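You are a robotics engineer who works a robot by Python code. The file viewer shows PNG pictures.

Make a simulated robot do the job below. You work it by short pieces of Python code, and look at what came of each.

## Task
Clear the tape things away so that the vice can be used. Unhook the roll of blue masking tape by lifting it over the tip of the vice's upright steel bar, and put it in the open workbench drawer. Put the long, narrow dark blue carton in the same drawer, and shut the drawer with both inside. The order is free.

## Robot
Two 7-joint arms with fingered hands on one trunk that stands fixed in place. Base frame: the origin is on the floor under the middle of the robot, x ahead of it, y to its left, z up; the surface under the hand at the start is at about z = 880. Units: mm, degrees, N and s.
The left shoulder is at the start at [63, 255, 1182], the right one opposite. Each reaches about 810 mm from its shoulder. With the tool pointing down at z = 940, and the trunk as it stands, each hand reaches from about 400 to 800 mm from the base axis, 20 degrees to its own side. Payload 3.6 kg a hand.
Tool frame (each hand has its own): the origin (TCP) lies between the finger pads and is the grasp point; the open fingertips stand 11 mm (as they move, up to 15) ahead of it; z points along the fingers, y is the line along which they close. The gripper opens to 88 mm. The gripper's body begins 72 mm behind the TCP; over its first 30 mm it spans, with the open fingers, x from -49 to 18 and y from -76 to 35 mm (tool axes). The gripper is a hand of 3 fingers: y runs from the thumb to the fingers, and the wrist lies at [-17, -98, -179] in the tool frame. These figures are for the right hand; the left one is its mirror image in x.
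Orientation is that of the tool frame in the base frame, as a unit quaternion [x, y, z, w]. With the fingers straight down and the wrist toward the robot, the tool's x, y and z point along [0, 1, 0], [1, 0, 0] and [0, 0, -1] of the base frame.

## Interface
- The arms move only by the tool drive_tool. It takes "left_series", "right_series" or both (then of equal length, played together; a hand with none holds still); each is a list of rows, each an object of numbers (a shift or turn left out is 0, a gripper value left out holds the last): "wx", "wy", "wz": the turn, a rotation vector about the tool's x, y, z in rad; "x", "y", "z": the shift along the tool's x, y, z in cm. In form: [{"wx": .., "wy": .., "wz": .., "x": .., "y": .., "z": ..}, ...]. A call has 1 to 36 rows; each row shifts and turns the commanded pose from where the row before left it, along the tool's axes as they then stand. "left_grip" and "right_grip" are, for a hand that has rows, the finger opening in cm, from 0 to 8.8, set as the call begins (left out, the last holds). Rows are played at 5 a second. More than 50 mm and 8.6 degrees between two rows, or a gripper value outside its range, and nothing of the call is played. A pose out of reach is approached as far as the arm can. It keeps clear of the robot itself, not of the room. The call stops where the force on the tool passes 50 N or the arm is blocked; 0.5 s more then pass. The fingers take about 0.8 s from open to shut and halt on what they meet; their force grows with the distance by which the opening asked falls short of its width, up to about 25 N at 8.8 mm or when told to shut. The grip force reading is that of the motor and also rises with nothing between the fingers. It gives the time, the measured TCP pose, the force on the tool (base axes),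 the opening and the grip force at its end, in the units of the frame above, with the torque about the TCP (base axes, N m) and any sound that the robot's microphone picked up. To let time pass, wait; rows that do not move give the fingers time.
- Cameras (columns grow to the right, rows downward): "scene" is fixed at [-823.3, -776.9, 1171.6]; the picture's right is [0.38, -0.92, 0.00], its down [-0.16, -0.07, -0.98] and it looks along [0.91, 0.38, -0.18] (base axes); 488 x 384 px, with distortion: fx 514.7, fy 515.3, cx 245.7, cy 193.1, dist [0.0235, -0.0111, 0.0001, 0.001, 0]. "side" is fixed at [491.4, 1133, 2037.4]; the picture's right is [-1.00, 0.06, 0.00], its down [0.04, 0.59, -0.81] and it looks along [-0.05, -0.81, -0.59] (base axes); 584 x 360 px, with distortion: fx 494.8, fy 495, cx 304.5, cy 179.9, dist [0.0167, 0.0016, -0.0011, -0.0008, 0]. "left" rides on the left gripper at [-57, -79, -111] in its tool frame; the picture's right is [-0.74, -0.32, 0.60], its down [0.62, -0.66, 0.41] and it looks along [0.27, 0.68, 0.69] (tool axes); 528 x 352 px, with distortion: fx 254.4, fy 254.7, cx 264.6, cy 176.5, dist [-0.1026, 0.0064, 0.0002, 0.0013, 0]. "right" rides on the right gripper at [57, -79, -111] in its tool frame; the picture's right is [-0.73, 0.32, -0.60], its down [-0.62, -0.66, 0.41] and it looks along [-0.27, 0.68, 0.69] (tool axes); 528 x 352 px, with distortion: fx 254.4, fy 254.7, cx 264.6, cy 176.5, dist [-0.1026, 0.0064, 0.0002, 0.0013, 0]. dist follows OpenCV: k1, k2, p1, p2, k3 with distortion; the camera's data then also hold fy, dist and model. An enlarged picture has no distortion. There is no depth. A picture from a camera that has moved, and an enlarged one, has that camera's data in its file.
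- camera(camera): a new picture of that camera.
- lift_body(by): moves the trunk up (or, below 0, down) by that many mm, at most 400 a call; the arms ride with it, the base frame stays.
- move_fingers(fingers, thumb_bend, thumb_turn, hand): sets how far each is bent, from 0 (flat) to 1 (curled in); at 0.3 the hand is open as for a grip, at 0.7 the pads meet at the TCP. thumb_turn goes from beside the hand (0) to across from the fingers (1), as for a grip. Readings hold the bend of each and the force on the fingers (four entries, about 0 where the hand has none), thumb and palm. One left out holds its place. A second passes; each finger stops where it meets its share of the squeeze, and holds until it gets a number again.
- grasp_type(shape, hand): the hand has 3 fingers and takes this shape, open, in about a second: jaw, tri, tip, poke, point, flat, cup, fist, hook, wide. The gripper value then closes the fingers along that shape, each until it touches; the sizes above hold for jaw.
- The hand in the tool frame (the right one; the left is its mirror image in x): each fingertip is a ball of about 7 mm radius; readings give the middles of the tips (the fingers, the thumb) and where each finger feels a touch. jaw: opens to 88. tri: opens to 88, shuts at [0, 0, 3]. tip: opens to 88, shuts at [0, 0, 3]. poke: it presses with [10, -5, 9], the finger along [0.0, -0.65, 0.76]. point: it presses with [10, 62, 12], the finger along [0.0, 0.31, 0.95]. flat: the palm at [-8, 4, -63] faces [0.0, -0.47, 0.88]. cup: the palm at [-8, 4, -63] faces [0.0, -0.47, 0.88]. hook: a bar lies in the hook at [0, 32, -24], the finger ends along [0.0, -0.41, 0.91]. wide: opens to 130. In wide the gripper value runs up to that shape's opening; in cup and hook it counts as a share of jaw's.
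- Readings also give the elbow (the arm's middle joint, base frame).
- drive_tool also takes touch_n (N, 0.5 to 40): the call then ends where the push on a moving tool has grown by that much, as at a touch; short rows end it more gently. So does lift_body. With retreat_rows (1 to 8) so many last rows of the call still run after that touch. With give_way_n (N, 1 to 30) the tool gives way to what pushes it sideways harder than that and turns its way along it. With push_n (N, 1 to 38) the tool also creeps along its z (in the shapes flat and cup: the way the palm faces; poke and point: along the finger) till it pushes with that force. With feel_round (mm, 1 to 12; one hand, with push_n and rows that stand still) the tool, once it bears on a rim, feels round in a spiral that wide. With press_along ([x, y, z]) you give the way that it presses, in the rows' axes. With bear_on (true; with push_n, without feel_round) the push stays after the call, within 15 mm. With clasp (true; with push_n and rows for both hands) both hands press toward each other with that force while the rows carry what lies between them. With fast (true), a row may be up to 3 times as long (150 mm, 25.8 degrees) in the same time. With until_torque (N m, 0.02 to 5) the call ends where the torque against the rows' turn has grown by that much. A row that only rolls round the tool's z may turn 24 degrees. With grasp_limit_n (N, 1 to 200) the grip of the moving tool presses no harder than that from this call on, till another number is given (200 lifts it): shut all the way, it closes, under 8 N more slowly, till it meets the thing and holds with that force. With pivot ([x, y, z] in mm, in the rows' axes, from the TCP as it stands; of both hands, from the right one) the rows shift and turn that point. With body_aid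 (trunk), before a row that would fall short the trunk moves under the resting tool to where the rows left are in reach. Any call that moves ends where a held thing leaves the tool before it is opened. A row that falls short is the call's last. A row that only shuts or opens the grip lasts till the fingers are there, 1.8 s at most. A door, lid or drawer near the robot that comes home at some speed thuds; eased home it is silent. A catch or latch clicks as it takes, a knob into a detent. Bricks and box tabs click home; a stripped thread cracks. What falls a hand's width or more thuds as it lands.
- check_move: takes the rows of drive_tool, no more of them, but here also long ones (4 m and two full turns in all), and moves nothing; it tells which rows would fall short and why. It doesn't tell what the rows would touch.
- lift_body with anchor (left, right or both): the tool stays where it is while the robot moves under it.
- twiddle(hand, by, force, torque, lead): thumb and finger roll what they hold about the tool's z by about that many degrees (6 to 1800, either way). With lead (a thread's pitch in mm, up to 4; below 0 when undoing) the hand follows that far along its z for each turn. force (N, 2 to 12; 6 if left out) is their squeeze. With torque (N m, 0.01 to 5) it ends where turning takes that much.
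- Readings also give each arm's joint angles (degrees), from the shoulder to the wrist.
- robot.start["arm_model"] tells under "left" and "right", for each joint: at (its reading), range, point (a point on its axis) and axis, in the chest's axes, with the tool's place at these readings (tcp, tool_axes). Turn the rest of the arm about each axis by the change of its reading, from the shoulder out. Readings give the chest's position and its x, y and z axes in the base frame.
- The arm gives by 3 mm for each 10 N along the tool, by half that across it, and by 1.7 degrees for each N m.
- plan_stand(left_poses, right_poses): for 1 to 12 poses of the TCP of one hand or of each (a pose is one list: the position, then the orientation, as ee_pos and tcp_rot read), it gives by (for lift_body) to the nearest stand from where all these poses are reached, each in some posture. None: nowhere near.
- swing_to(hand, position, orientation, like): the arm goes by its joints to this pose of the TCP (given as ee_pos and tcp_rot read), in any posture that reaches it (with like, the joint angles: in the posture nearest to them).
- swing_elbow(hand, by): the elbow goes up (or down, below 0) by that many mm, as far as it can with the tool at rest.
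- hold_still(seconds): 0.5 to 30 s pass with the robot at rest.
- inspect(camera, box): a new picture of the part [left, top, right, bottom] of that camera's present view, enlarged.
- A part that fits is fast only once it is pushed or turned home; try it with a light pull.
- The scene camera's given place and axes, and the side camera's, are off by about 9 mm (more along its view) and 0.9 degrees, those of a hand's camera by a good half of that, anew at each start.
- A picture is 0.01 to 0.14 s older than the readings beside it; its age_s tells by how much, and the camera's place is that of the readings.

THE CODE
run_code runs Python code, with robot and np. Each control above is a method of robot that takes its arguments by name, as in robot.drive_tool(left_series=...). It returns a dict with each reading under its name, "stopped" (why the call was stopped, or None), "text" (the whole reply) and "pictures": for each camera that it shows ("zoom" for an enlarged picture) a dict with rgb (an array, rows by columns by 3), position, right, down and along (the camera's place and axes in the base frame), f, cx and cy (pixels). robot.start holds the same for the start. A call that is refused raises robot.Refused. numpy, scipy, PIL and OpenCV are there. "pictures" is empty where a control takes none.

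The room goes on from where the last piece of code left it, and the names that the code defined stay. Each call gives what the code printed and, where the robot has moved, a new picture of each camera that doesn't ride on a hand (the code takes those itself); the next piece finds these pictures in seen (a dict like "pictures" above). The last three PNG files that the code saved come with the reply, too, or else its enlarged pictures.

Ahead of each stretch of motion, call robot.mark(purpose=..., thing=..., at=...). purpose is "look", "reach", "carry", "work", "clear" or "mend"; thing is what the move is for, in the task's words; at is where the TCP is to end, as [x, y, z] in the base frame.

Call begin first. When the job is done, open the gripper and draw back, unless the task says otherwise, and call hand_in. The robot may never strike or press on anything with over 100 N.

Request:
begin()

```text
The code runs in /workdir/runs/start0.
clock: 0.0
left_ee_pos: [477.4, -28.4, 1206.9]
left_tcp_rot: [0.707, 0.707, -0.001, -0.001]
left_wrist_force: [-0.1, 0.2, -0.2]
left_torque: [0.0, 0.0, -0.02]
left_gripper_width: 87.6
left_finger_force: 0.2
left_shape: jaw
left_bend: [0.3, 0.3, 0.97]
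left_finger forces: [0.1, 0.0, 0.1, 0.0, 0.1, 0.1]
left_fingertips: [[-10.5, 50.9, 3.6], [10.3, 51.6, 2.8], [0.0, -51.0, 0.7]]
left_joint angles: [105.3, 2.4, -61.0, 92.4, 59.8, -115.5, 75.6]
left_elbow: [368.9, 242.1, 1242.5]
right_ee_pos: [301.5, -427.8, 1177.6]
right_tcp_rot: [0.707, 0.707, 0.0, 0.0]
right_wrist_force: [-0.1, 0.2, 0.8]
right_torque: [-0.06, 0.01, -0.01]
right_gripper_width: 87.7
right_finger_force: 0.1
right_shape: jaw
right_bend: [0.3, 0.3, 0.97]
right_finger forces: [0.0, 0.1, 0.1, 0.1, 0.1, 0.0]
right_fingertips: [[10.3, 50.5, 2.5], [-9.7, 51.0, 3.8], [-0.2, -50.7, 1.2]]
right_joint angles: [-2.2, 76.2, 65.1, 133.3, 95.7, -110.1, 32.7]
right_elbow: [66.1, -562.8, 1130.2]
trunk travel left (down, up): [-325.0, 432.0]
chest position: [46.7, -1.0, 1181.7]
chest axes: [[0.9936, 0.0002, -0.1131], [0.0, 1.0, 0.0014], [0.1131, -0.0014, 0.9936]]
at 0 s; pictures: scene, side
```

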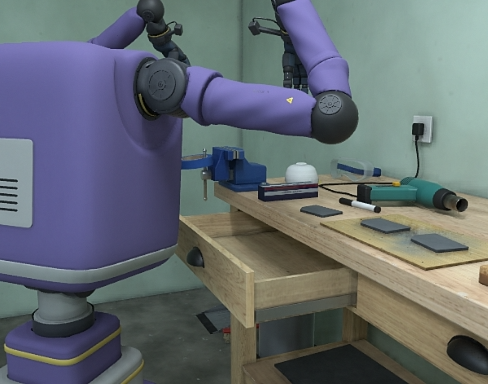

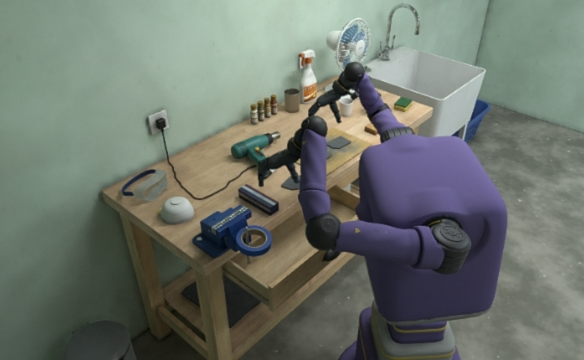

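```python
from PIL import Image
import json
def save(p,name,scale=1):
    im=Image.fromarray(np.asarray(p['rgb']).astype('uint8'))
    if scale!=1: im=im.resize((int(im.width*scale),int(im.height*scale)),Image.LANCZOS)
    im.save(name)
print(robot.start.keys())
print(robot.start['arm_model'])
P={}
r=robot.inspect(camera='side',box=[180,170,320,290]); P['s1']=r['pictures']['zoom']; print(r['text'])
r=robot.inspect(camera='scene',box=[170,130,330,230]); P['c1']=r['pictures']['zoom']
r=robot.inspect(camera='scene',box=[165,180,385,350]); P['c2']=r['pictures']['zoom']
for k in P:
    save(P[k],k+'.png'); print(k,{a:(b if a!='rgb' else b.shape) for a,b in P[k].items()})
```

```text
dict_keys(['stopped', 'text', 'clock', 'left_ee_pos', 'left_tcp_rot', 'left_wrist_force', 'left_torque', 'left_gripper_width', 'left_finger_force', 'left_shape', 'left_bend', 'left_finger forces', 'left_fingertips', 'left_joint angles', 'left_elbow', 'right_ee_pos', 'right_tcp_rot', 'right_wrist_force', 'right_torque', 'right_gripper_width', 'right_finger_force', 'right_shape', 'right_bend', 'right_finger forces', 'right_fingertips', 'right_joint angles', 'right_elbow', 'trunk travel left (down, up)', 'chest position', 'chest axes', 'pictures', 'arm_model'])
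{'left': {'at': [105.28, 2.43, -60.96, 92.43, 59.83, -115.45, 75.63], 'range': [[-66.0, 170.0], [-23.0, 147.0], [-147.0, 147.0], [2.0, 144.0], [-164.0, 164.0], [-115.0, 115.0], [-172.0, 172.0]], 'point': [[16.7, 188.3, 0.3], [16.7, 256.3, 0.2], [106.9, 260.3, 25.1], [314.5, 244.2, 97.1], [330.1, 163.8, 148.5], [303.8, -7.3, 240.1], [341.7, -7.4, 200.2]], 'axis': [[-0.0002, -1.0, 0.0014], [-0.2661, 0.0014, 0.9639], [-0.9631, -0.0427, -0.2658], [0.2525, -0.4861, -0.8366], [0.1342, 0.8739, -0.4673], [-0.7016, -0.2493, -0.6676], [-0.6896, 0.0014, 0.7242]], 'slides': [False, False, False, False, False, False, False], 'tcp': [421.5, -24.4, 73.6], 'tool_axes': [[0.0001, 1.0, -0.0018], [0.9934, 0.0001, 0.1149], [0.1149, -0.0018, -0.9934]]}, 'right': {'at': [-2.23, 76.2, 65.1, 133.3, 95.73, -110.06, 32.7], 'range': [[-66.0, 170.0], [-23.0, 147.0], [-147.0, 147.0], [2.0, 144.0], [-164.0, 164.0], [-115.0, 115.0], [-172.0, 172.0]], 'point': [[16.7, -184.9, 0.9], [16.7, -252.9, 0.9], [15.8, -343.9, -21.2], [27.1, -562.3, -47.8], [66.9, -540.2, 37.5], [132.6, -440.4, 192.7], [170.5, -440.5, 152.9]], 'axis': [[-0.0002, -1.0, 0.0014], [-0.9993, 0.0002, 0.0362], [-0.0088, -0.9715, -0.237], [-0.8916, -0.0997, 0.4417], [0.3355, 0.5097, 0.7923], [0.3916, -0.8403, 0.3748], [0.6897, -0.0015, -0.7241]], 'slides': [False, False, False, False, False, False, False], 'tcp': [250.3, -424.0, 26.1], 'tool_axes': [[-0.0005, 1.0, -0.0025], [0.9934, 0.0008, 0.1151], [0.1151, -0.0025, -0.9934]]}}
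3.00 times; it has an f, cx and cy of its own
s1 {'position': array([ 491.4, 1133. , 2037.4]), 'right': array([-0.9981,  0.0608,  0.    ]), 'down': array([ 0.0359,  0.5892, -0.8072]), 'along': array([-0.0491, -0.8057, -0.5903]), 'f': 1483.0, 'cx': 454.9, 'cy': 29.5, 'age_s': 0.109, 'rgb': (359, 584, 3)}
c1 {'position': array([-823.3, -776.9, 1171.6]), 'right': array([ 0.3832, -0.9237,  0.    ]), 'down': array([-0.1619, -0.0671, -0.9845]), 'along': array([ 0.9094,  0.3772, -0.1752]), 'f': 1571.4, 'cx': 230.9, 'cy': 232.4, 'age_s': 0.074, 'rgb': (385, 488, 3)}
c2 {'position': array([-823.3, -776.9, 1171.6]), 'right': array([ 0.3832, -0.9237,  0.    ]), 'down': array([-0.1619, -0.0671, -0.9845]), 'along': array([ 0.9094,  0.3772, -0.1752]), 'f': 1143.4, 'cx': 179.1, 'cy': 33.4, 'age_s': 0.074, 'rgb': (385, 488, 3)}
at 0 s; pictures: s1.png, c1.png, c2.png
```

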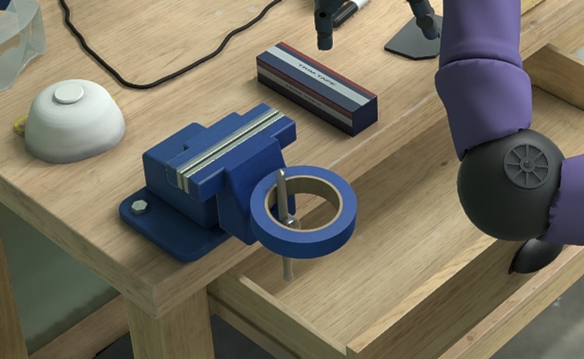

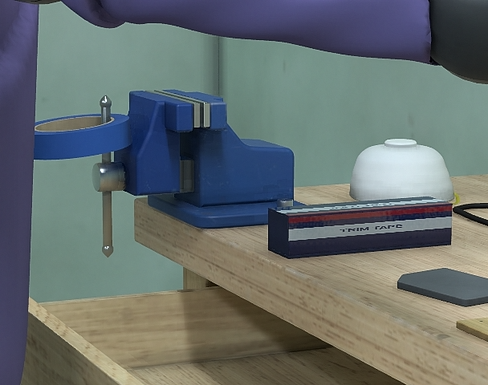

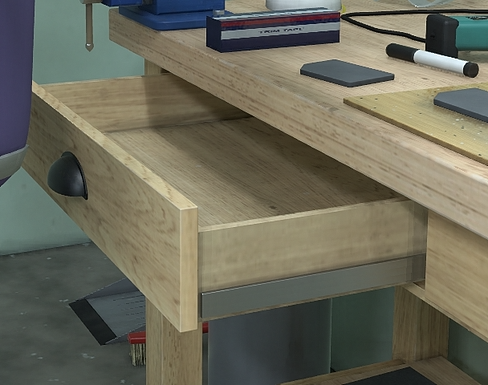

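```python
r=robot.camera(camera='left'); P['L0']=r['pictures']['left']; print(r['text'])
r=robot.camera(camera='right'); P['R0']=r['pictures']['right']
r=robot.inspect(camera='side',box=[225,210,285,270]); P['s2']=r['pictures']['zoom']
save(P['L0'],'L0.png',2);save(P['R0'],'R0.png',2);save(P['s2'],'s2.png',2)
for k in ['L0','R0','s2']:
    print(k,{a:(b if a!='rgb' else b.shape) for a,b in P[k].items()})
```

```text
taken
L0 {'position': array([ 396.9,  -85.1, 1317.4]), 'right': array([-0.3191, -0.7342, -0.5992]), 'down': array([-0.6652,  0.6238, -0.4102]), 'along': array([ 0.675 ,  0.2678, -0.6875]), 'f': 254.4, 'cx': 264.6, 'cy': 176.5, 'fy': 254.7, 'dist': array([-0.1026,  0.0064,  0.0002,  0.0013,  0.    ]), 'model': 'radial', 'age_s': 0.019, 'rgb': (352, 528, 3)}
R0 {'position': array([ 221.2, -369.6, 1289. ]), 'right': array([ 0.3176, -0.735 ,  0.599 ]), 'down': array([-0.6669, -0.6223, -0.4098]), 'along': array([ 0.674 , -0.2694, -0.6878]), 'f': 254.4, 'cx': 264.6, 'cy': 176.5, 'fy': 254.7, 'dist': array([-0.1026,  0.0064,  0.0002,  0.0013,  0.    ]), 'model': 'radial', 'age_s': 0.042, 'rgb': (352, 528, 3)}
s2 {'position': array([ 491.4, 1133. , 2037.4]), 'right': array([-0.9981,  0.0608,  0.    ]), 'down': array([ 0.0359,  0.5892, -0.8072]), 'along': array([-0.0491, -0.8057, -0.5903]), 'f': 2966.1, 'cx': 588.4, 'cy': -180.5, 'age_s': 0.109, 'rgb': (359, 584, 3)}
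at 0 s; pictures: L0.png, R0.png, s2.png
```

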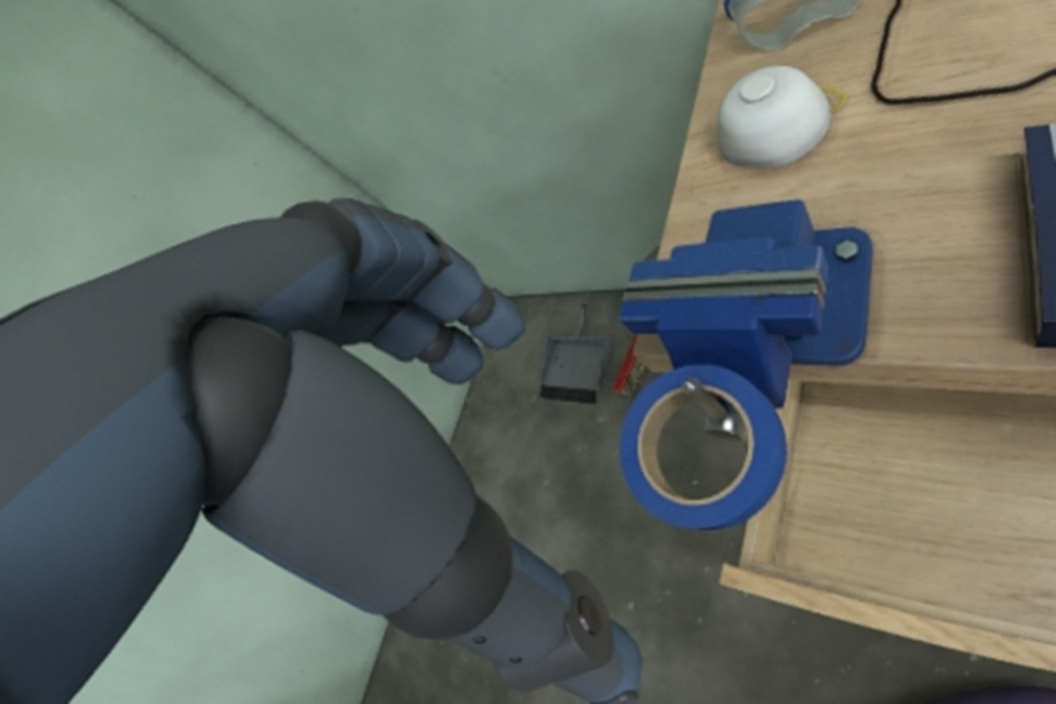

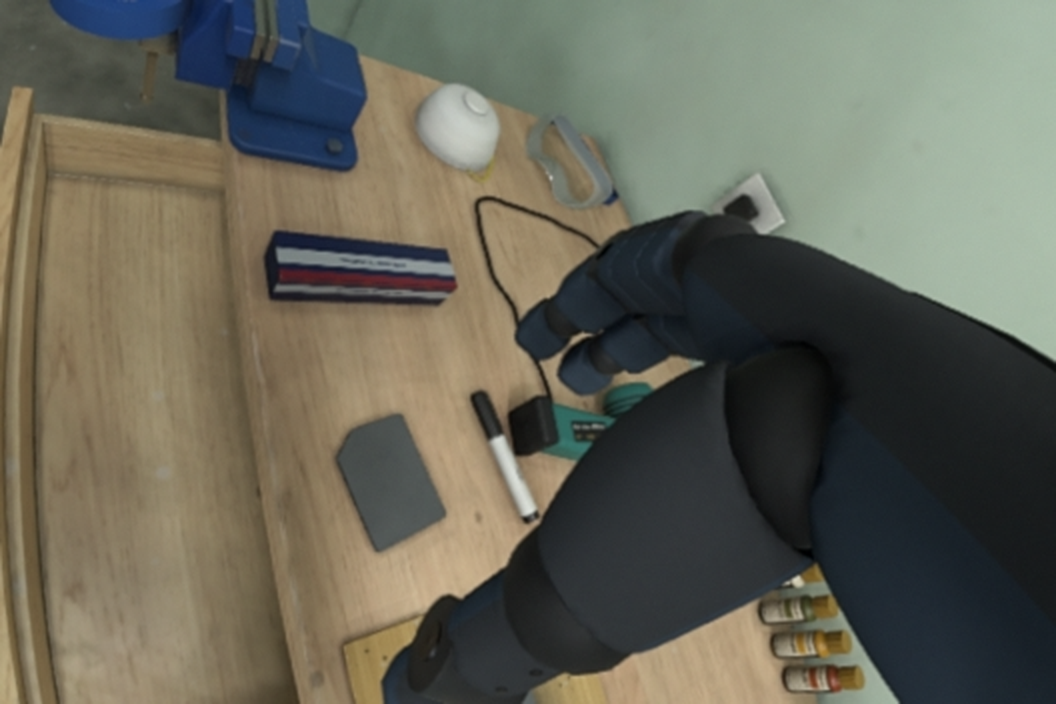

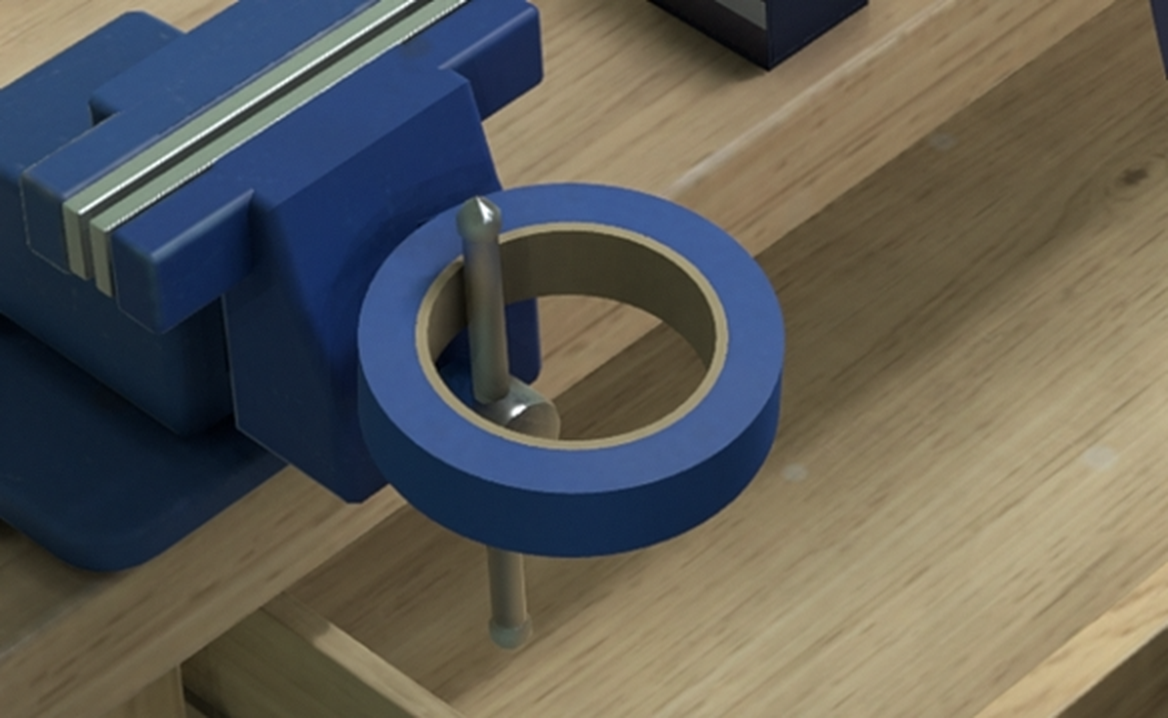

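```python
import cv2
def ray(p,u,v):
    if 'dist' in p and p.get('dist') is not None:
        K=np.array([[p['f'],0,p['cx']],[0,p.get('fy',p['f']),p['cy']],[0,0,1]])
        x,y=cv2.undistortPointsIter(np.array([[[u,v]]],float),K,np.array(p['dist'],float),None,None,(3,50,1e-9))[0,0]
    else:
        x=(u-p['cx'])/p['f']; y=(v-p['cy'])/p['f']
    d=np.array(p['right'])*x+np.array(p['down'])*y+np.array(p['along'])
    return np.array(p['position'],float),d/np.linalg.norm(d)
def proj(p,X):
    X=np.atleast_2d(np.array(X,float))-p['position']
    c=np.stack([X@p['right'],X@p['down'],X@p['along']],1)
    x=c[:,0]/c[:,2];y=c[:,1]/c[:,2]
    if 'dist' in p and p.get('dist') is not None:
        k1,k2,p1,p2,k3=p['dist'];r2=x*x+y*y;f=1+k1*r2+k2*r2*r2+k3*r2**3
        x,y=x*f+2*p1*x*y+p2*(r2+2*x*x),y*f+p1*(r2+2*y*y)+2*p2*x*y
    return np.stack([x*p['f']+p['cx'],y*p.get('fy',p['f'])+p['cy']],1)
def tri(obs):
    A=np.zeros((3,3));b=np.zeros(3);R=[]
    for p,u,v in obs:
        o,d=ray(p,u,v);M=np.eye(3)-np.outer(d,d);A+=M;b+=M@o;R.append((o,d))
    X=np.linalg.solve(A,b)
    return X.round(1),[round(float(np.linalg.norm(np.cross(X-o,d))),1) for o,d in R]
def onz(p,u,v,z):
    o,d=ray(p,u,v);return (o+d*(z-o[2])/d[2]).round(1)
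r=robot.inspect(camera='left',box=[290,85,450,275]); P['L1']=r['pictures']['zoom']
r=robot.inspect(camera='right',box=[110,90,250,180]); P['R1']=r['pictures']['zoom']
r=robot.inspect(camera='right',box=[0,0,190,120]); P['R2']=r['pictures']['zoom']
for k in ['L1','R1','R2']:
    save(P[k],k+'.png',2);print(k,{a:(b if a!='rgb' else b.shape) for a,b in P[k].items()})
```

```text
L1 {'position': array([ 396.9,  -85.1, 1317.4]), 'right': array([-0.3191, -0.7342, -0.5992]), 'down': array([-0.6652,  0.6238, -0.4102]), 'along': array([ 0.675 ,  0.2678, -0.6875]), 'f': 439.7, 'cx': 69.0, 'cy': 170.3, 'age_s': 0.019, 'rgb': (354, 528, 3)}
R1 {'position': array([ 221.2, -369.6, 1289. ]), 'right': array([ 0.3176, -0.735 ,  0.599 ]), 'down': array([-0.6669, -0.6223, -0.4098]), 'along': array([ 0.674 , -0.2694, -0.6878]), 'f': 900.1, 'cx': 579.7, 'cy': 332.6, 'age_s': 0.042, 'rgb': (354, 528, 3)}
R2 {'position': array([ 221.2, -369.6, 1289. ]), 'right': array([ 0.3176, -0.735 ,  0.599 ]), 'down': array([-0.6669, -0.6223, -0.4098]), 'along': array([ 0.674 , -0.2694, -0.6878]), 'f': 498.5, 'cx': 676.5, 'cy': 454.6, 'age_s': 0.042, 'rgb': (354, 528, 3)}
at 0 s; pictures: L1.png, R1.png, R2.png
```

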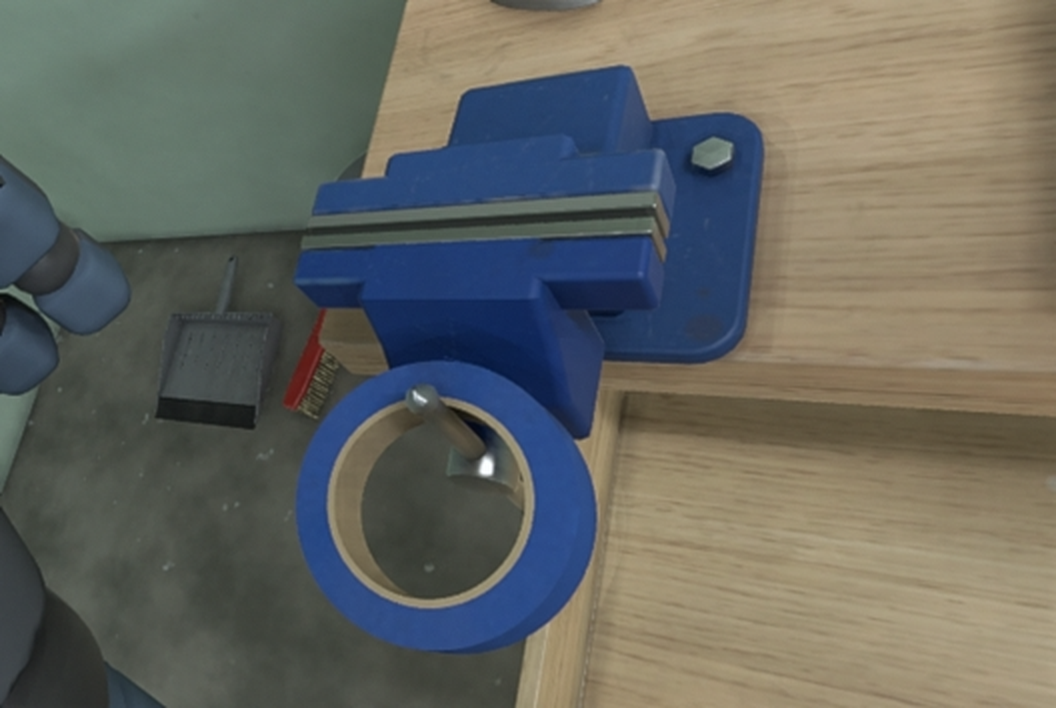

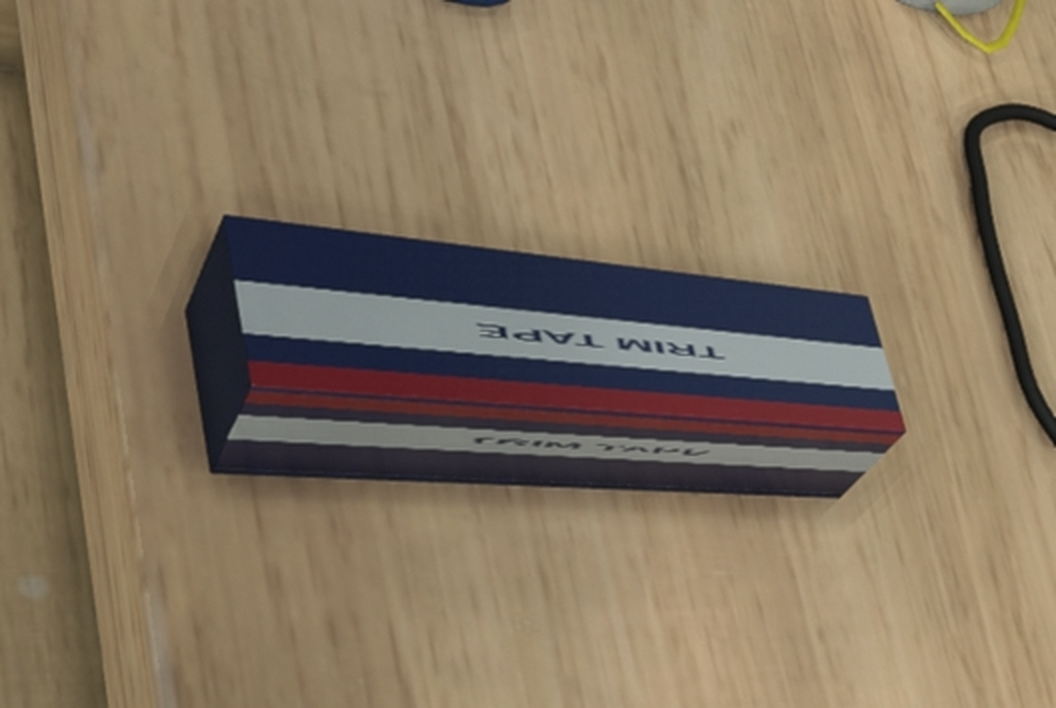

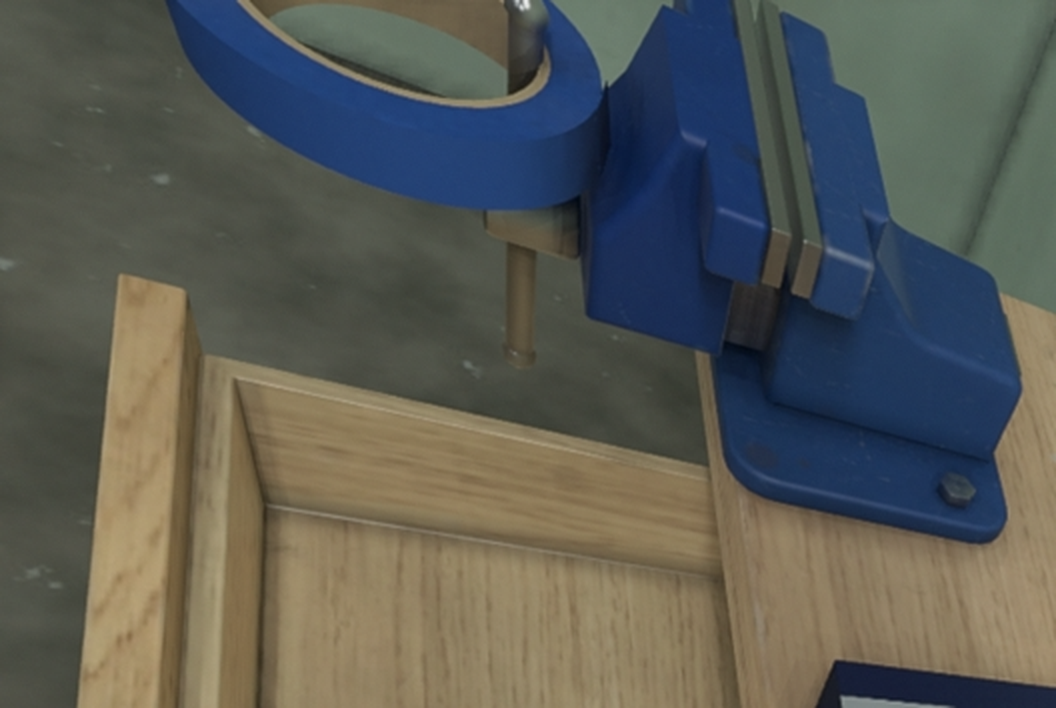

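```python
def h(u,v,s=2): return ((u+.5)/s-.5,(v+.5)/s-.5)
def O(k,u,v,s=1): return (P[k],)+h(u,v,s)
pts={
'tip':[O('s2',479,199,2),O('L1',420,393,2),O('c1',106,95)],
'barbot':[O('s2',510,646,2),O('R2',519,364,2),O('c1',107,257)],
'bolt':[O('L1',712,153,2),O('R2',957,485,2),O('c1',286,201)],
'A':[O('R1',225,215,2),O('s1',353,111),O('c1',268,209)],
'B':[O('R1',250,386,2),O('s1',377,96),O('c1',289,216)],
'C':[O('R1',904,432,2),O('s1',282,42),O('c1',452,204)],
'D':[O('R1',866,296,2),O('s1',257,57)],
'Ab':[O('R1',187,311,2),O('s1',353,136),O('c1',268,250)],
'Bb':[O('R1',211,472,2),O('s1',377,121),O('c1',289,259)],
'Cb':[O('R1',840,496,2),O('c1',451,245)],
'front_top_left_out':[O('R2',120,275,2),O('L0',720,582,2)],
'front_top_left_in':[O('R2',186,290,2),O('L0',723,565,2)],
}
for k,o in pts.items(): print(k,tri(o))
r=robot.inspect(camera='side',box=[210,190,370,320]); P['s3']=r['pictures']['zoom']
r=robot.inspect(camera='left',box=[340,160,528,352]); P['L2']=r['pictures']['zoom']
r=robot.inspect(camera='right',box=[0,30,190,352]); P['R3']=r['pictures']['zoom']
for k in ['s3','L2','R3']: save(P[k],k+'.png',2)
```

```text
tip (array([ 593. ,  -51.8, 1012.8]), [16.8, 16.7, 17.4])
barbot (array([597.9, -43.8, 845.8]), [10.0, 17.0, 16.7])
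bolt (array([ 638.3, -226.5,  921.1]), [4.3, 6.6, 6.2])
A (array([ 521. , -252.3,  918.8]), [16.8, 12.7, 18.4])
B (array([ 490.3, -283.9,  917.3]), [18.4, 15.0, 20.1])
C (array([ 612.1, -406.3,  916.6]), [16.7, 15.6, 20.9])
D (array([ 650.7, -382.4,  893.7]), [1.3, 1.3])
Ab (array([ 521.4, -252.6,  879.6]), [18.2, 13.6, 18.6])
Bb (array([ 490.9, -284.1,  877.8]), [19.2, 15.5, 19.8])
Cb (array([ 570.2, -414.4,  904.5]), [4.4, 4.4])
front_top_left_out (array([500.8,  36.3, 830. ]), [2.7, 2.7])
front_top_left_in (array([512.8,  25.6, 829.8]), [1.7, 1.7])
at 0 s; pictures: s3.png, L2.png, R3.png
```

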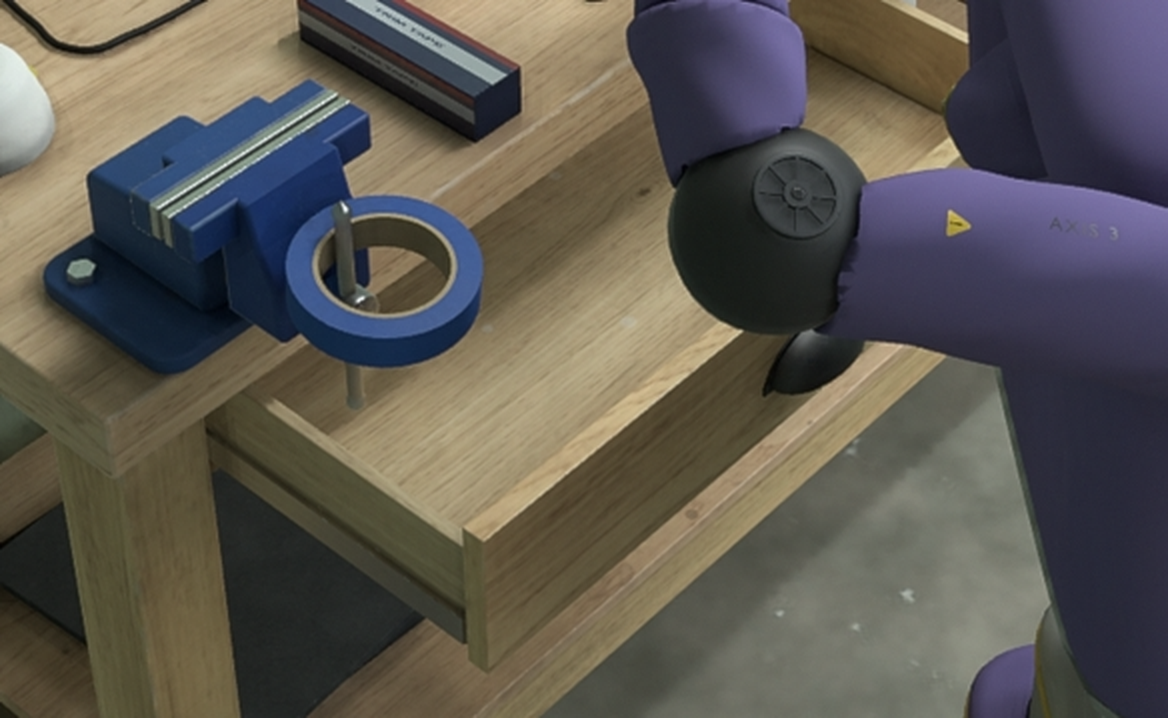

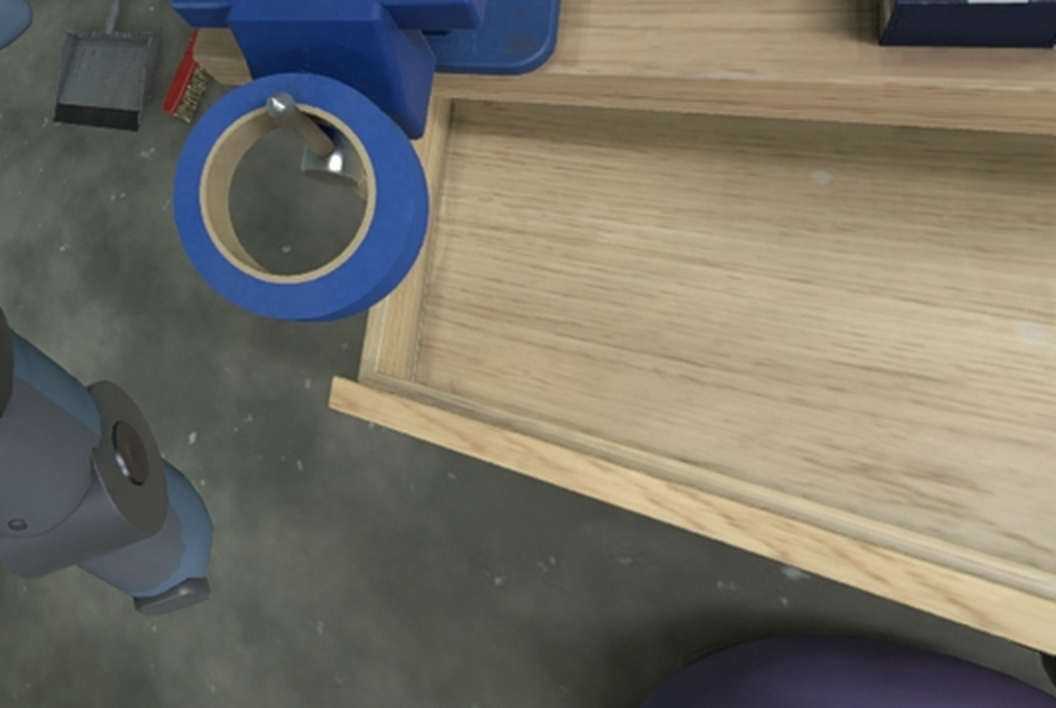

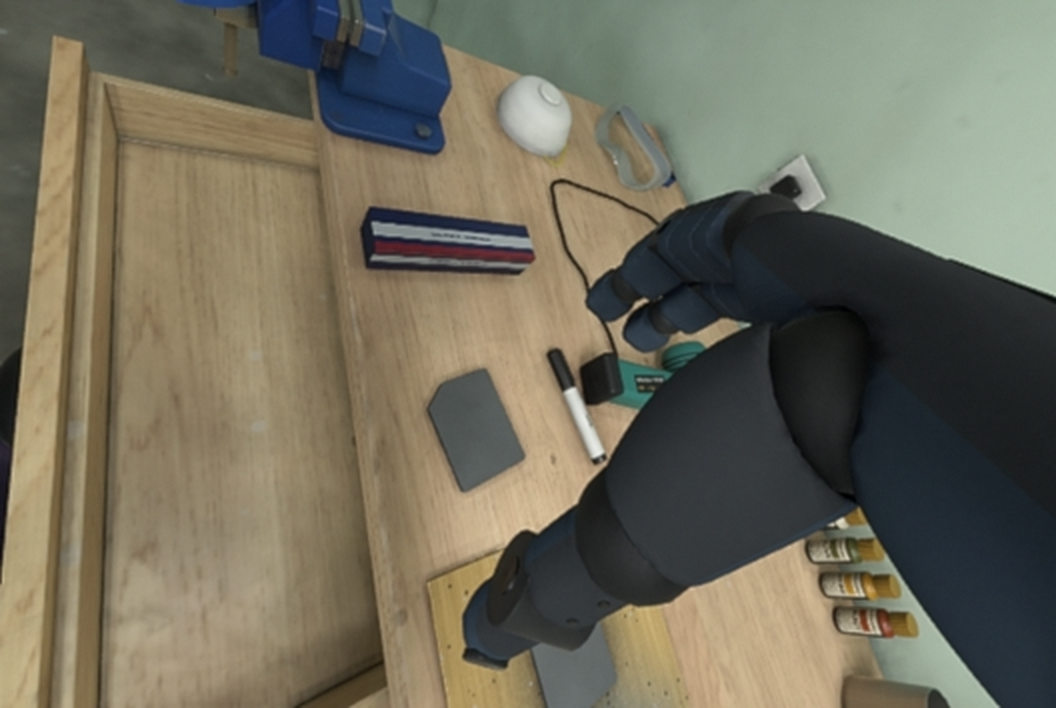

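```python
r=robot.inspect(camera='side',box=[225,135,345,215]); P['s4']=r['pictures']['zoom']
r=robot.inspect(camera='scene',box=[250,150,370,225]); P['c3']=r['pictures']['zoom']
r=robot.inspect(camera='scene',box=[178,135,268,210]); P['c4']=r['pictures']['zoom']
for k in ['s4','c3','c4']: save(P[k],k+'.png',2)
```

```text
at 0 s; pictures: s4.png, c3.png, c4.png
```

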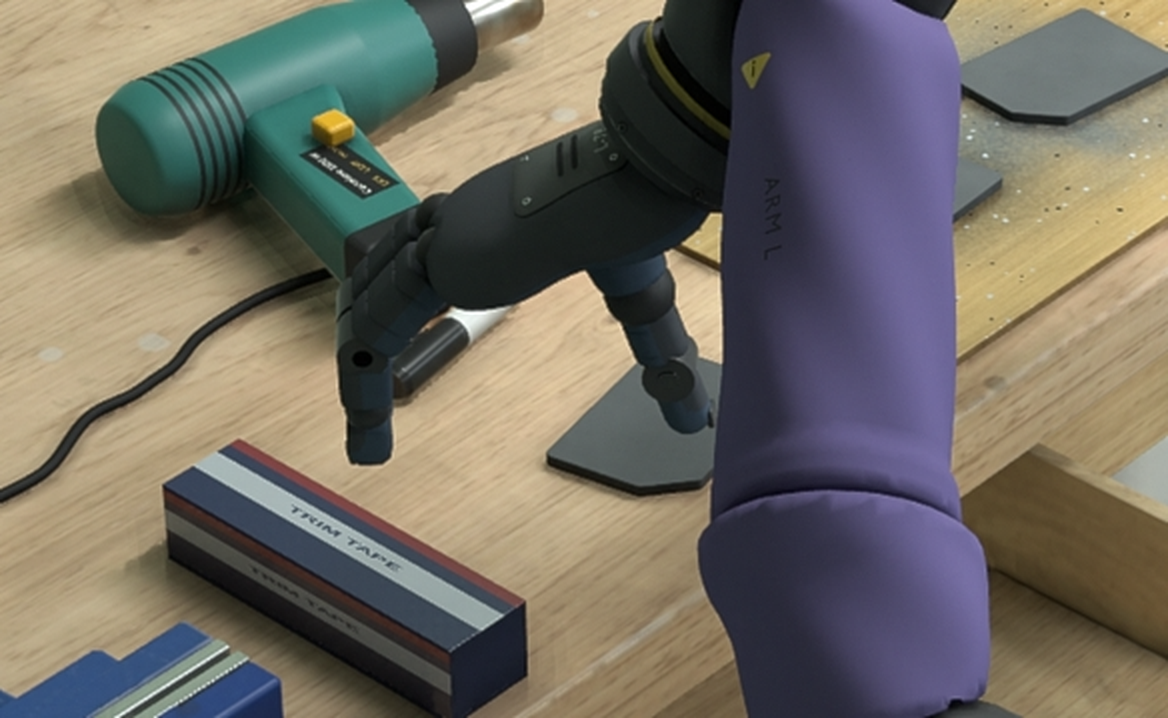

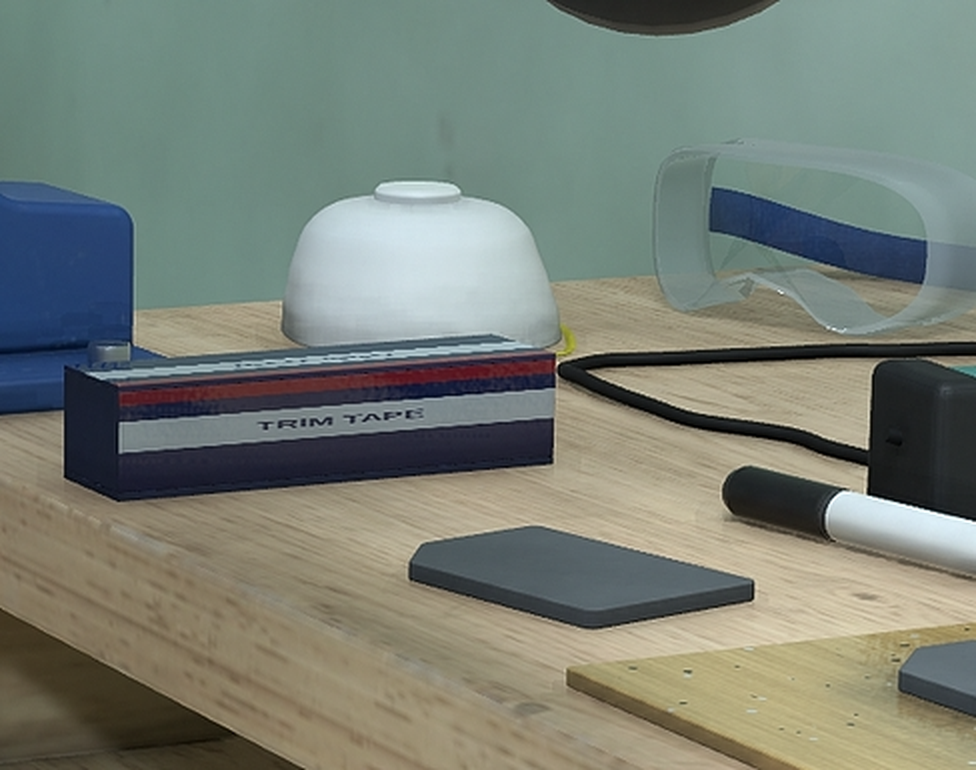

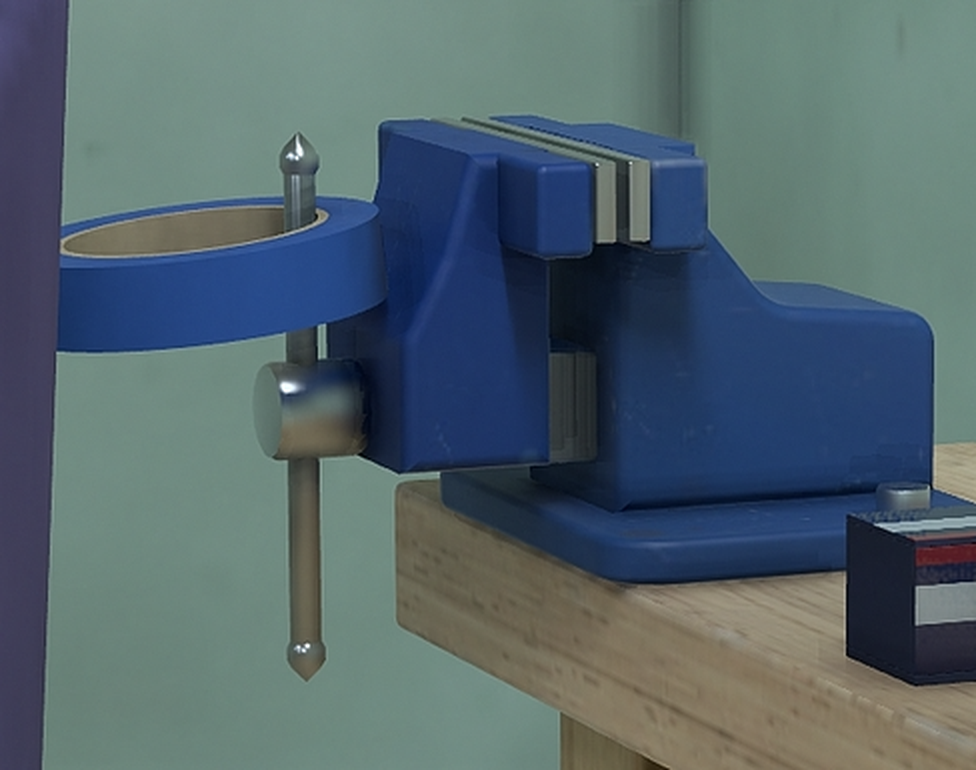

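```python
r=robot.inspect(camera='side',box=[290,70,400,150]); P['s5']=r['pictures']['zoom']
r=robot.inspect(camera='scene',box=[130,0,330,110]); P['c5']=r['pictures']['zoom']
r=robot.inspect(camera='side',box=[100,100,260,240]); P['s6']=r['pictures']['zoom']
for k in ['s5','c5','s6']: save(P[k],k+'.png',2)
from scipy.spatial.transform import Rotation as Rot
st=robot.start
for hd in ['left','right']:
    R=Rot.from_quat(st[hd+'_tcp_rot']).as_matrix()
    T=np.array(st[hd+'_fingertips'])@R.T+st[hd+'_ee_pos']
    print(hd,T.round(1))
    for k in ['s4','s5','c5']: print(k,(proj(P[k],T)*2+.5).round(0).tolist())
    k='L0' if hd=='left' else 'R0'
    print(k,(proj(P[k],T)*2+.5).round(0).tolist())
```

```text
left [[ 528.3  -38.9 1203.2]
 [ 529.   -18.1 1204. ]
 [ 426.4  -28.4 1206.3]]
s4 [[425.0, 355.0], [422.0, 391.0], [741.0, 355.0]]
s5 [[-116.0, 939.0], [-118.0, 975.0], [202.0, 939.0]]
c5 [[291.0, 451.0], [261.0, 450.0], [187.0, 442.0]]
L0 [[509.0, 320.0], [466.0, 355.0], [598.0, 625.0]]
right [[ 352.  -417.5 1175.1]
 [ 352.5 -437.5 1173.8]
 [ 250.8 -428.  1176.4]]
s4 [[872.0, -157.0], [867.0, -178.0], [1122.0, -180.0]]
s5 [[333.0, 426.0], [328.0, 405.0], [584.0, 403.0]]
c5 [[812.0, 497.0], [853.0, 500.0], [768.0, 493.0]]
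R0 [[554.0, 323.0], [591.0, 359.0], [464.0, 627.0]]
at 0 s; pictures: s5.png, c5.png, s6.png
```

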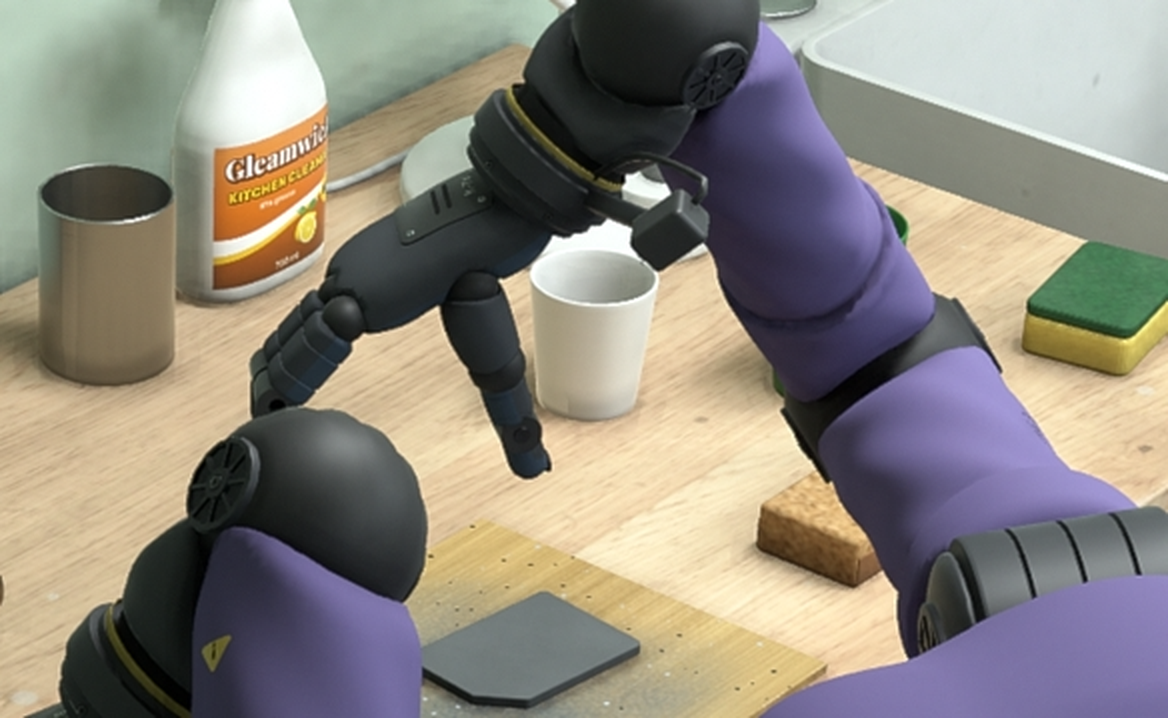

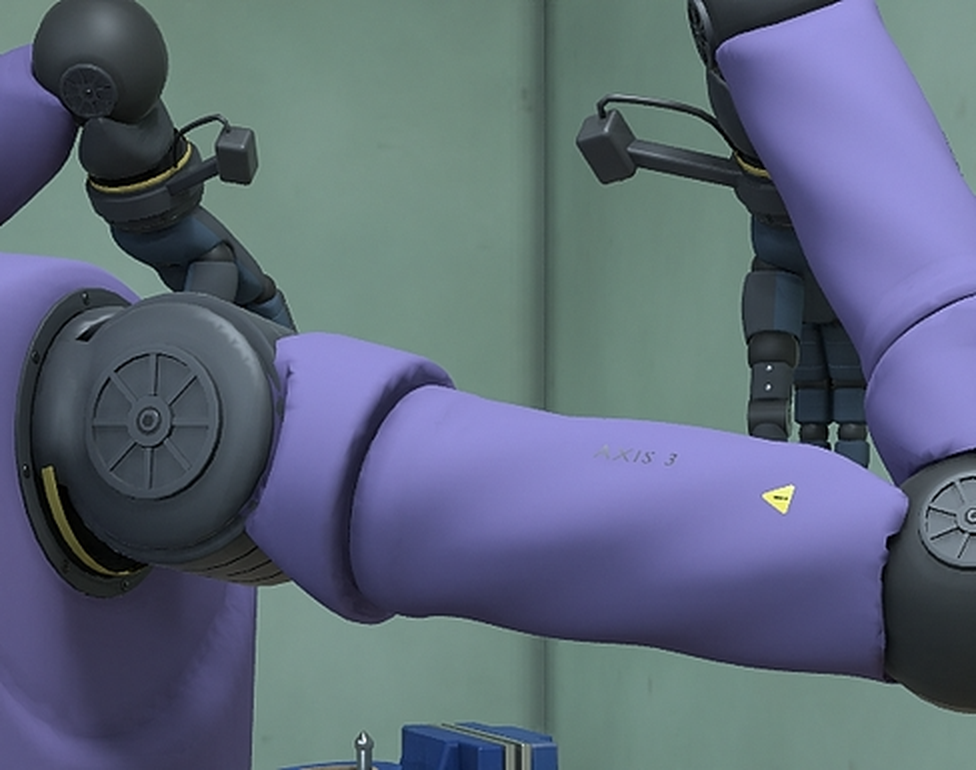

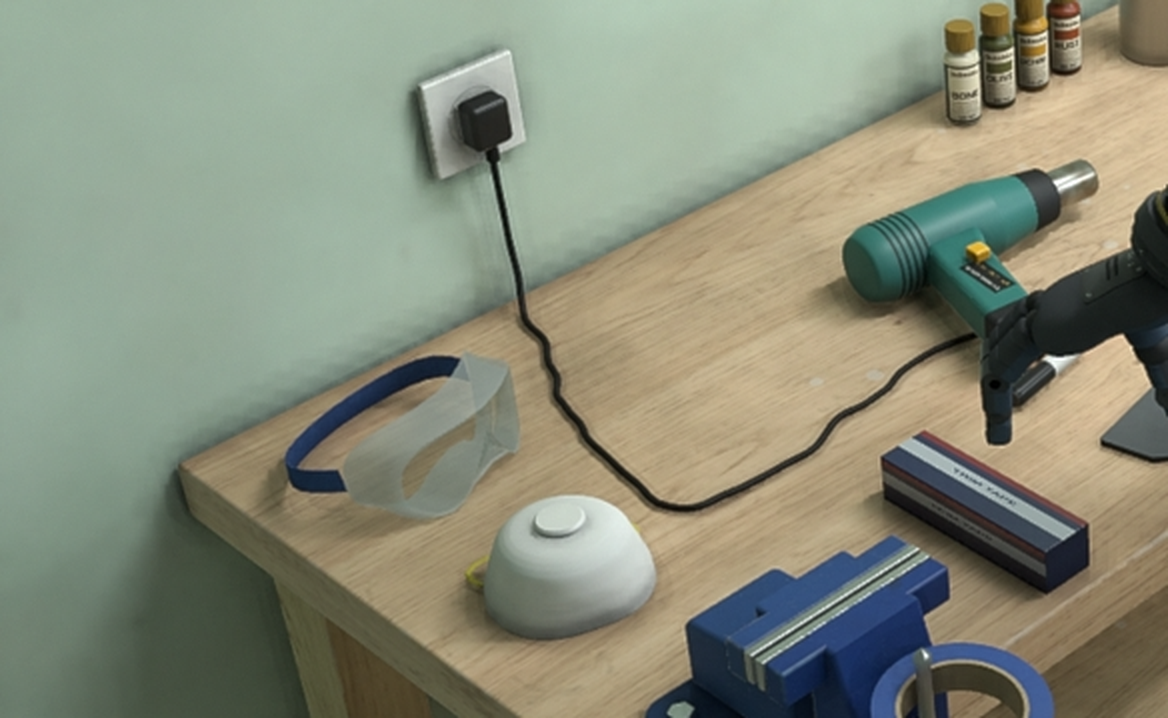

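```python
from scipy.optimize import least_squares
camof=lambda k:{'s':'S','c':'C','L':'L','R':'R'}[k[0]]
obs={
'tip':[('s2',479,198,2),('L1',418,391,2),('c4',298,132,2)],
'barbot':[('s2',511,648,2),('R2',519,367,2),('c4',306,682,2)],
'bolt':[('L1',712,151,2),('R2',958,486,2),('c4',903,486,2)],
'A':[('R1',225,215,2),('s4',450,650,2),('c3',65,366,2)],
'B':[('R1',250,386,2),('s4',526,603,2),('c3',119,383,2)],
'C':[('R1',904,432,2),('s4',239,439,2),('c3',555,353,2)],
'D':[('R1',866,296,2),('s4',163,486,2),('c3',494,334,2),('L0',1025,127,2)],
'Ab':[('R1',187,311,2),('s3',475,140,2),('c3',65,478,2),('L2',881,44,2)],
'Bb':[('R1',211,472,2),('s4',526,675,2),('c3',119,501,2)],
'Cb':[('R1',840,496,2),('c3',553,463,2)],
'Db':[('s4',168,558,2),('L0',1022,155,2)],
'ftl_out':[('R2',120,275,2),('L2',329,407,2),('s3',483,541,2)],
'ftl_in':[('R2',186,290,2),('L2',334,377,2),('s3',464,528,2)],
'mask':[('s6',560,517,2),('c3',417,186,2),('L0',757,86,2),('R0',477,102,2)],
'jawR_front':[('c4',596,163,2),('L1',655,232,2),('R2',771,229,2),('s4',243,654,2)],
'jawL_front':[('L1',302,247,2),('s2',104,229,2),('c4',432,119,2)],
'sock_tr':[('s6',511,49,2),('R0',783,222,2)],
'sock_tl':[('s6',417,85,2),('R0',759,173,2)],
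'pad1':[('s4',547,454,2),('R0',400,414,2),('c3',535,526,2)],
'pad2':[('R0',445,514,2),('c3',754,580,2)],
'pad3':[('R0',378,550,2),('c3',590,612,2)],
'board':[('R0',343,645,2),('c3',567,669,2)],
'bench_corner':[('s3',108,420,2),('c4',398,484,2)],
}
def tipsW(s,hd):
    R=Rot.from_quat(s[hd+'_tcp_rot']).as_matrix()
    return np.array(s[hd+'_fingertips'])@R.T+s[hd+'_ee_pos']
TL=tipsW(st,'left');TR=tipsW(st,'right')
known=[('s4',369,443,TL[1],3),('s4',687,412,TL[2],3),('s5',529,457,TR[2],3),
('L0',499,323,TL[0],4),('L0',457,358,TL[1],4),('R0',543,330,TR[0],4),('R0',585,367,TR[1],4),
('c5',606,146,np.array([221.2,-369.6,1289])-10*P['R0']['along'],8),('c5',237,155,np.array([396.9,-85.1,1317.4])-10*P['L0']['along'],8)]
def adj(p,c):
    q=dict(p);B=np.stack([p['right'],p['down'],p['along']],1)
    U,_,Vt=np.linalg.svd(B);B=U@Vt
    B2=B@Rot.from_rotvec(np.radians(c[3:])).as_matrix()
    q['position']=np.array(p['position'])+B@c[:3];q['right'],q['down'],q['along']=B2.T
    return q
names=list(obs);cams=['S','C','L','R']
X0=np.array([tri([O(*o) for o in obs[n]])[0] for n in names])
def perr(p,u,v,X):
    o,d=ray(p,u,v);w=X-o;e=w-d*(w@d);return e
ontable=['Ab','Bb','Cb','Db']
def res(x,show=False):
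    C={c:x[6*i:6*i+6] for i,c in enumerate(cams)};X=x[25:].reshape(-1,3);zt=x[24];r=[]
    Q={k:adj(P[k],C[camof(k)]) for k in P}
    for n,Xi in zip(names,X):
        es=[]
        for k,u,v,s in obs[n]:
            e=perr(Q[k],*h(u,v,s),Xi);r+=list(e/(2.0 if n.startswith(('sock','bench','Db')) else 1.0));es.append(round(float(np.linalg.norm(e)),1))
        if n in ontable: r.append((Xi[2]-zt)/0.7)
        if show: print(n,Xi.round(1),es)
    for k,u,v,Xk,sg in known:
        e=perr(Q[k],*h(u,v,2),Xk);r+=list(e/sg)
        if show: print(k,e.round(1))
    for c in cams:
        sp,sa=(6,0.6) if c in 'SC' else (3,0.35)
        r+=list(C[c][:3]/sp)+list(C[c][3:]/sa)
    r.append((zt-880)/3)
    return np.array(r)
x0=np.concatenate([np.zeros(24),[880],X0.ravel()])
sol=least_squares(res,x0,loss='soft_l1')
res(sol.x,True);CAL={c:sol.x[6*i:6*i+6] for i,c in enumerate(cams)}
print({c:CAL[c].round(2) for c in CAL},sol.x[24])
Q={k:adj(P[k],CAL[camof(k)]) for k in P}
XP=dict(zip(names,sol.x[25:].reshape(-1,3)))
```

```text
tip [ 581.4  -61.3 1010.7] [0.7, 0.3, 0.6]
barbot [582.4 -60.6 844.7] [0.1, 0.2, 0.2]
bolt [ 653.8 -226.8  903.8] [0.2, 0.2, 0.2]
A [ 506.4 -264.6  920.8] [0.2, 0.2, 0.3]
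B [ 475.1 -295.2  920.6] [0.3, 0.8, 1.1]
C [ 594.3 -414.9  920.7] [0.4, 0.1, 0.3]
D [ 625.9 -383.9  920.7] [0.4, 0.8, 0.3, 0.2]
Ab [ 506.6 -264.9  881.7] [0.2, 1.6, 0.5, 0.3]
Bb [ 475.6 -295.7  881.4] [0.3, 0.2, 0.2]
Cb [ 595.5 -415.   881.5] [0.4, 0.5]
Db [ 627.8 -386.9  881.5] [2.3, 2.3]
ftl_out [507.5  33.9 827.6] [0.5, 0.6, 0.6]
ftl_in [519.3  22.5 827.4] [0.5, 0.3, 0.4]
mask [ 842.7 -293.   945.1] [0.0, 0.4, 0.1, 0.4]
jawR_front [ 579.3 -158.7 1006.3] [0.4, 0.6, 0.9, 2.4]
jawL_front [ 679.5  -59.  1006.4] [0.0, 0.1, 0.1]
sock_tr [ 914.2 -693.6 1102.7] [0.3, 0.3]
sock_tl [ 976.6 -637.8 1103.5] [0.5, 0.5]
pad1 [ 462.2 -442.6  886.6] [0.3, 0.3, 0.1]
pad2 [ 410.  -523.1  886.2] [0.5, 0.5]
pad3 [ 354.1 -486.6  885.2] [0.3, 0.3]
board [ 284.1 -497.6  885. ] [0.0, 0.0]
bench_corner [724.  -24.4 881.6] [0.1, 0.1]
s4 [ 2.5 -0.   0.1]
s4 [ 2.1 -1.   1.3]
s5 [ 2.6 -0.2 -0.4]
L0 [ 0.1 -1.  -0.3]
L0 [0.1 0.1 0.2]
R0 [-0.2  0.7 -0.5]
R0 [-0.5  0.8 -1. ]
c5 [ 1.4 -0.9 -8. ]
c5 [ 0.8  0.9 -9.4]
{'S': array([ 1.56, -0.99, -2.84,  0.64,  0.73, -0.07]), 'C': array([-8.18,  9.53,  2.65, -0.41,  0.4 ,  0.14]), 'L': array([ 1.65, -0.87, 10.18,  0.04,  0.1 , -0.02]), 'R': array([ 5.87, -2.29, 12.44,  0.21, -0.27, -0.13])} 881.511579080494
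at 0 s; pictures: none, as the robot has not moved
```

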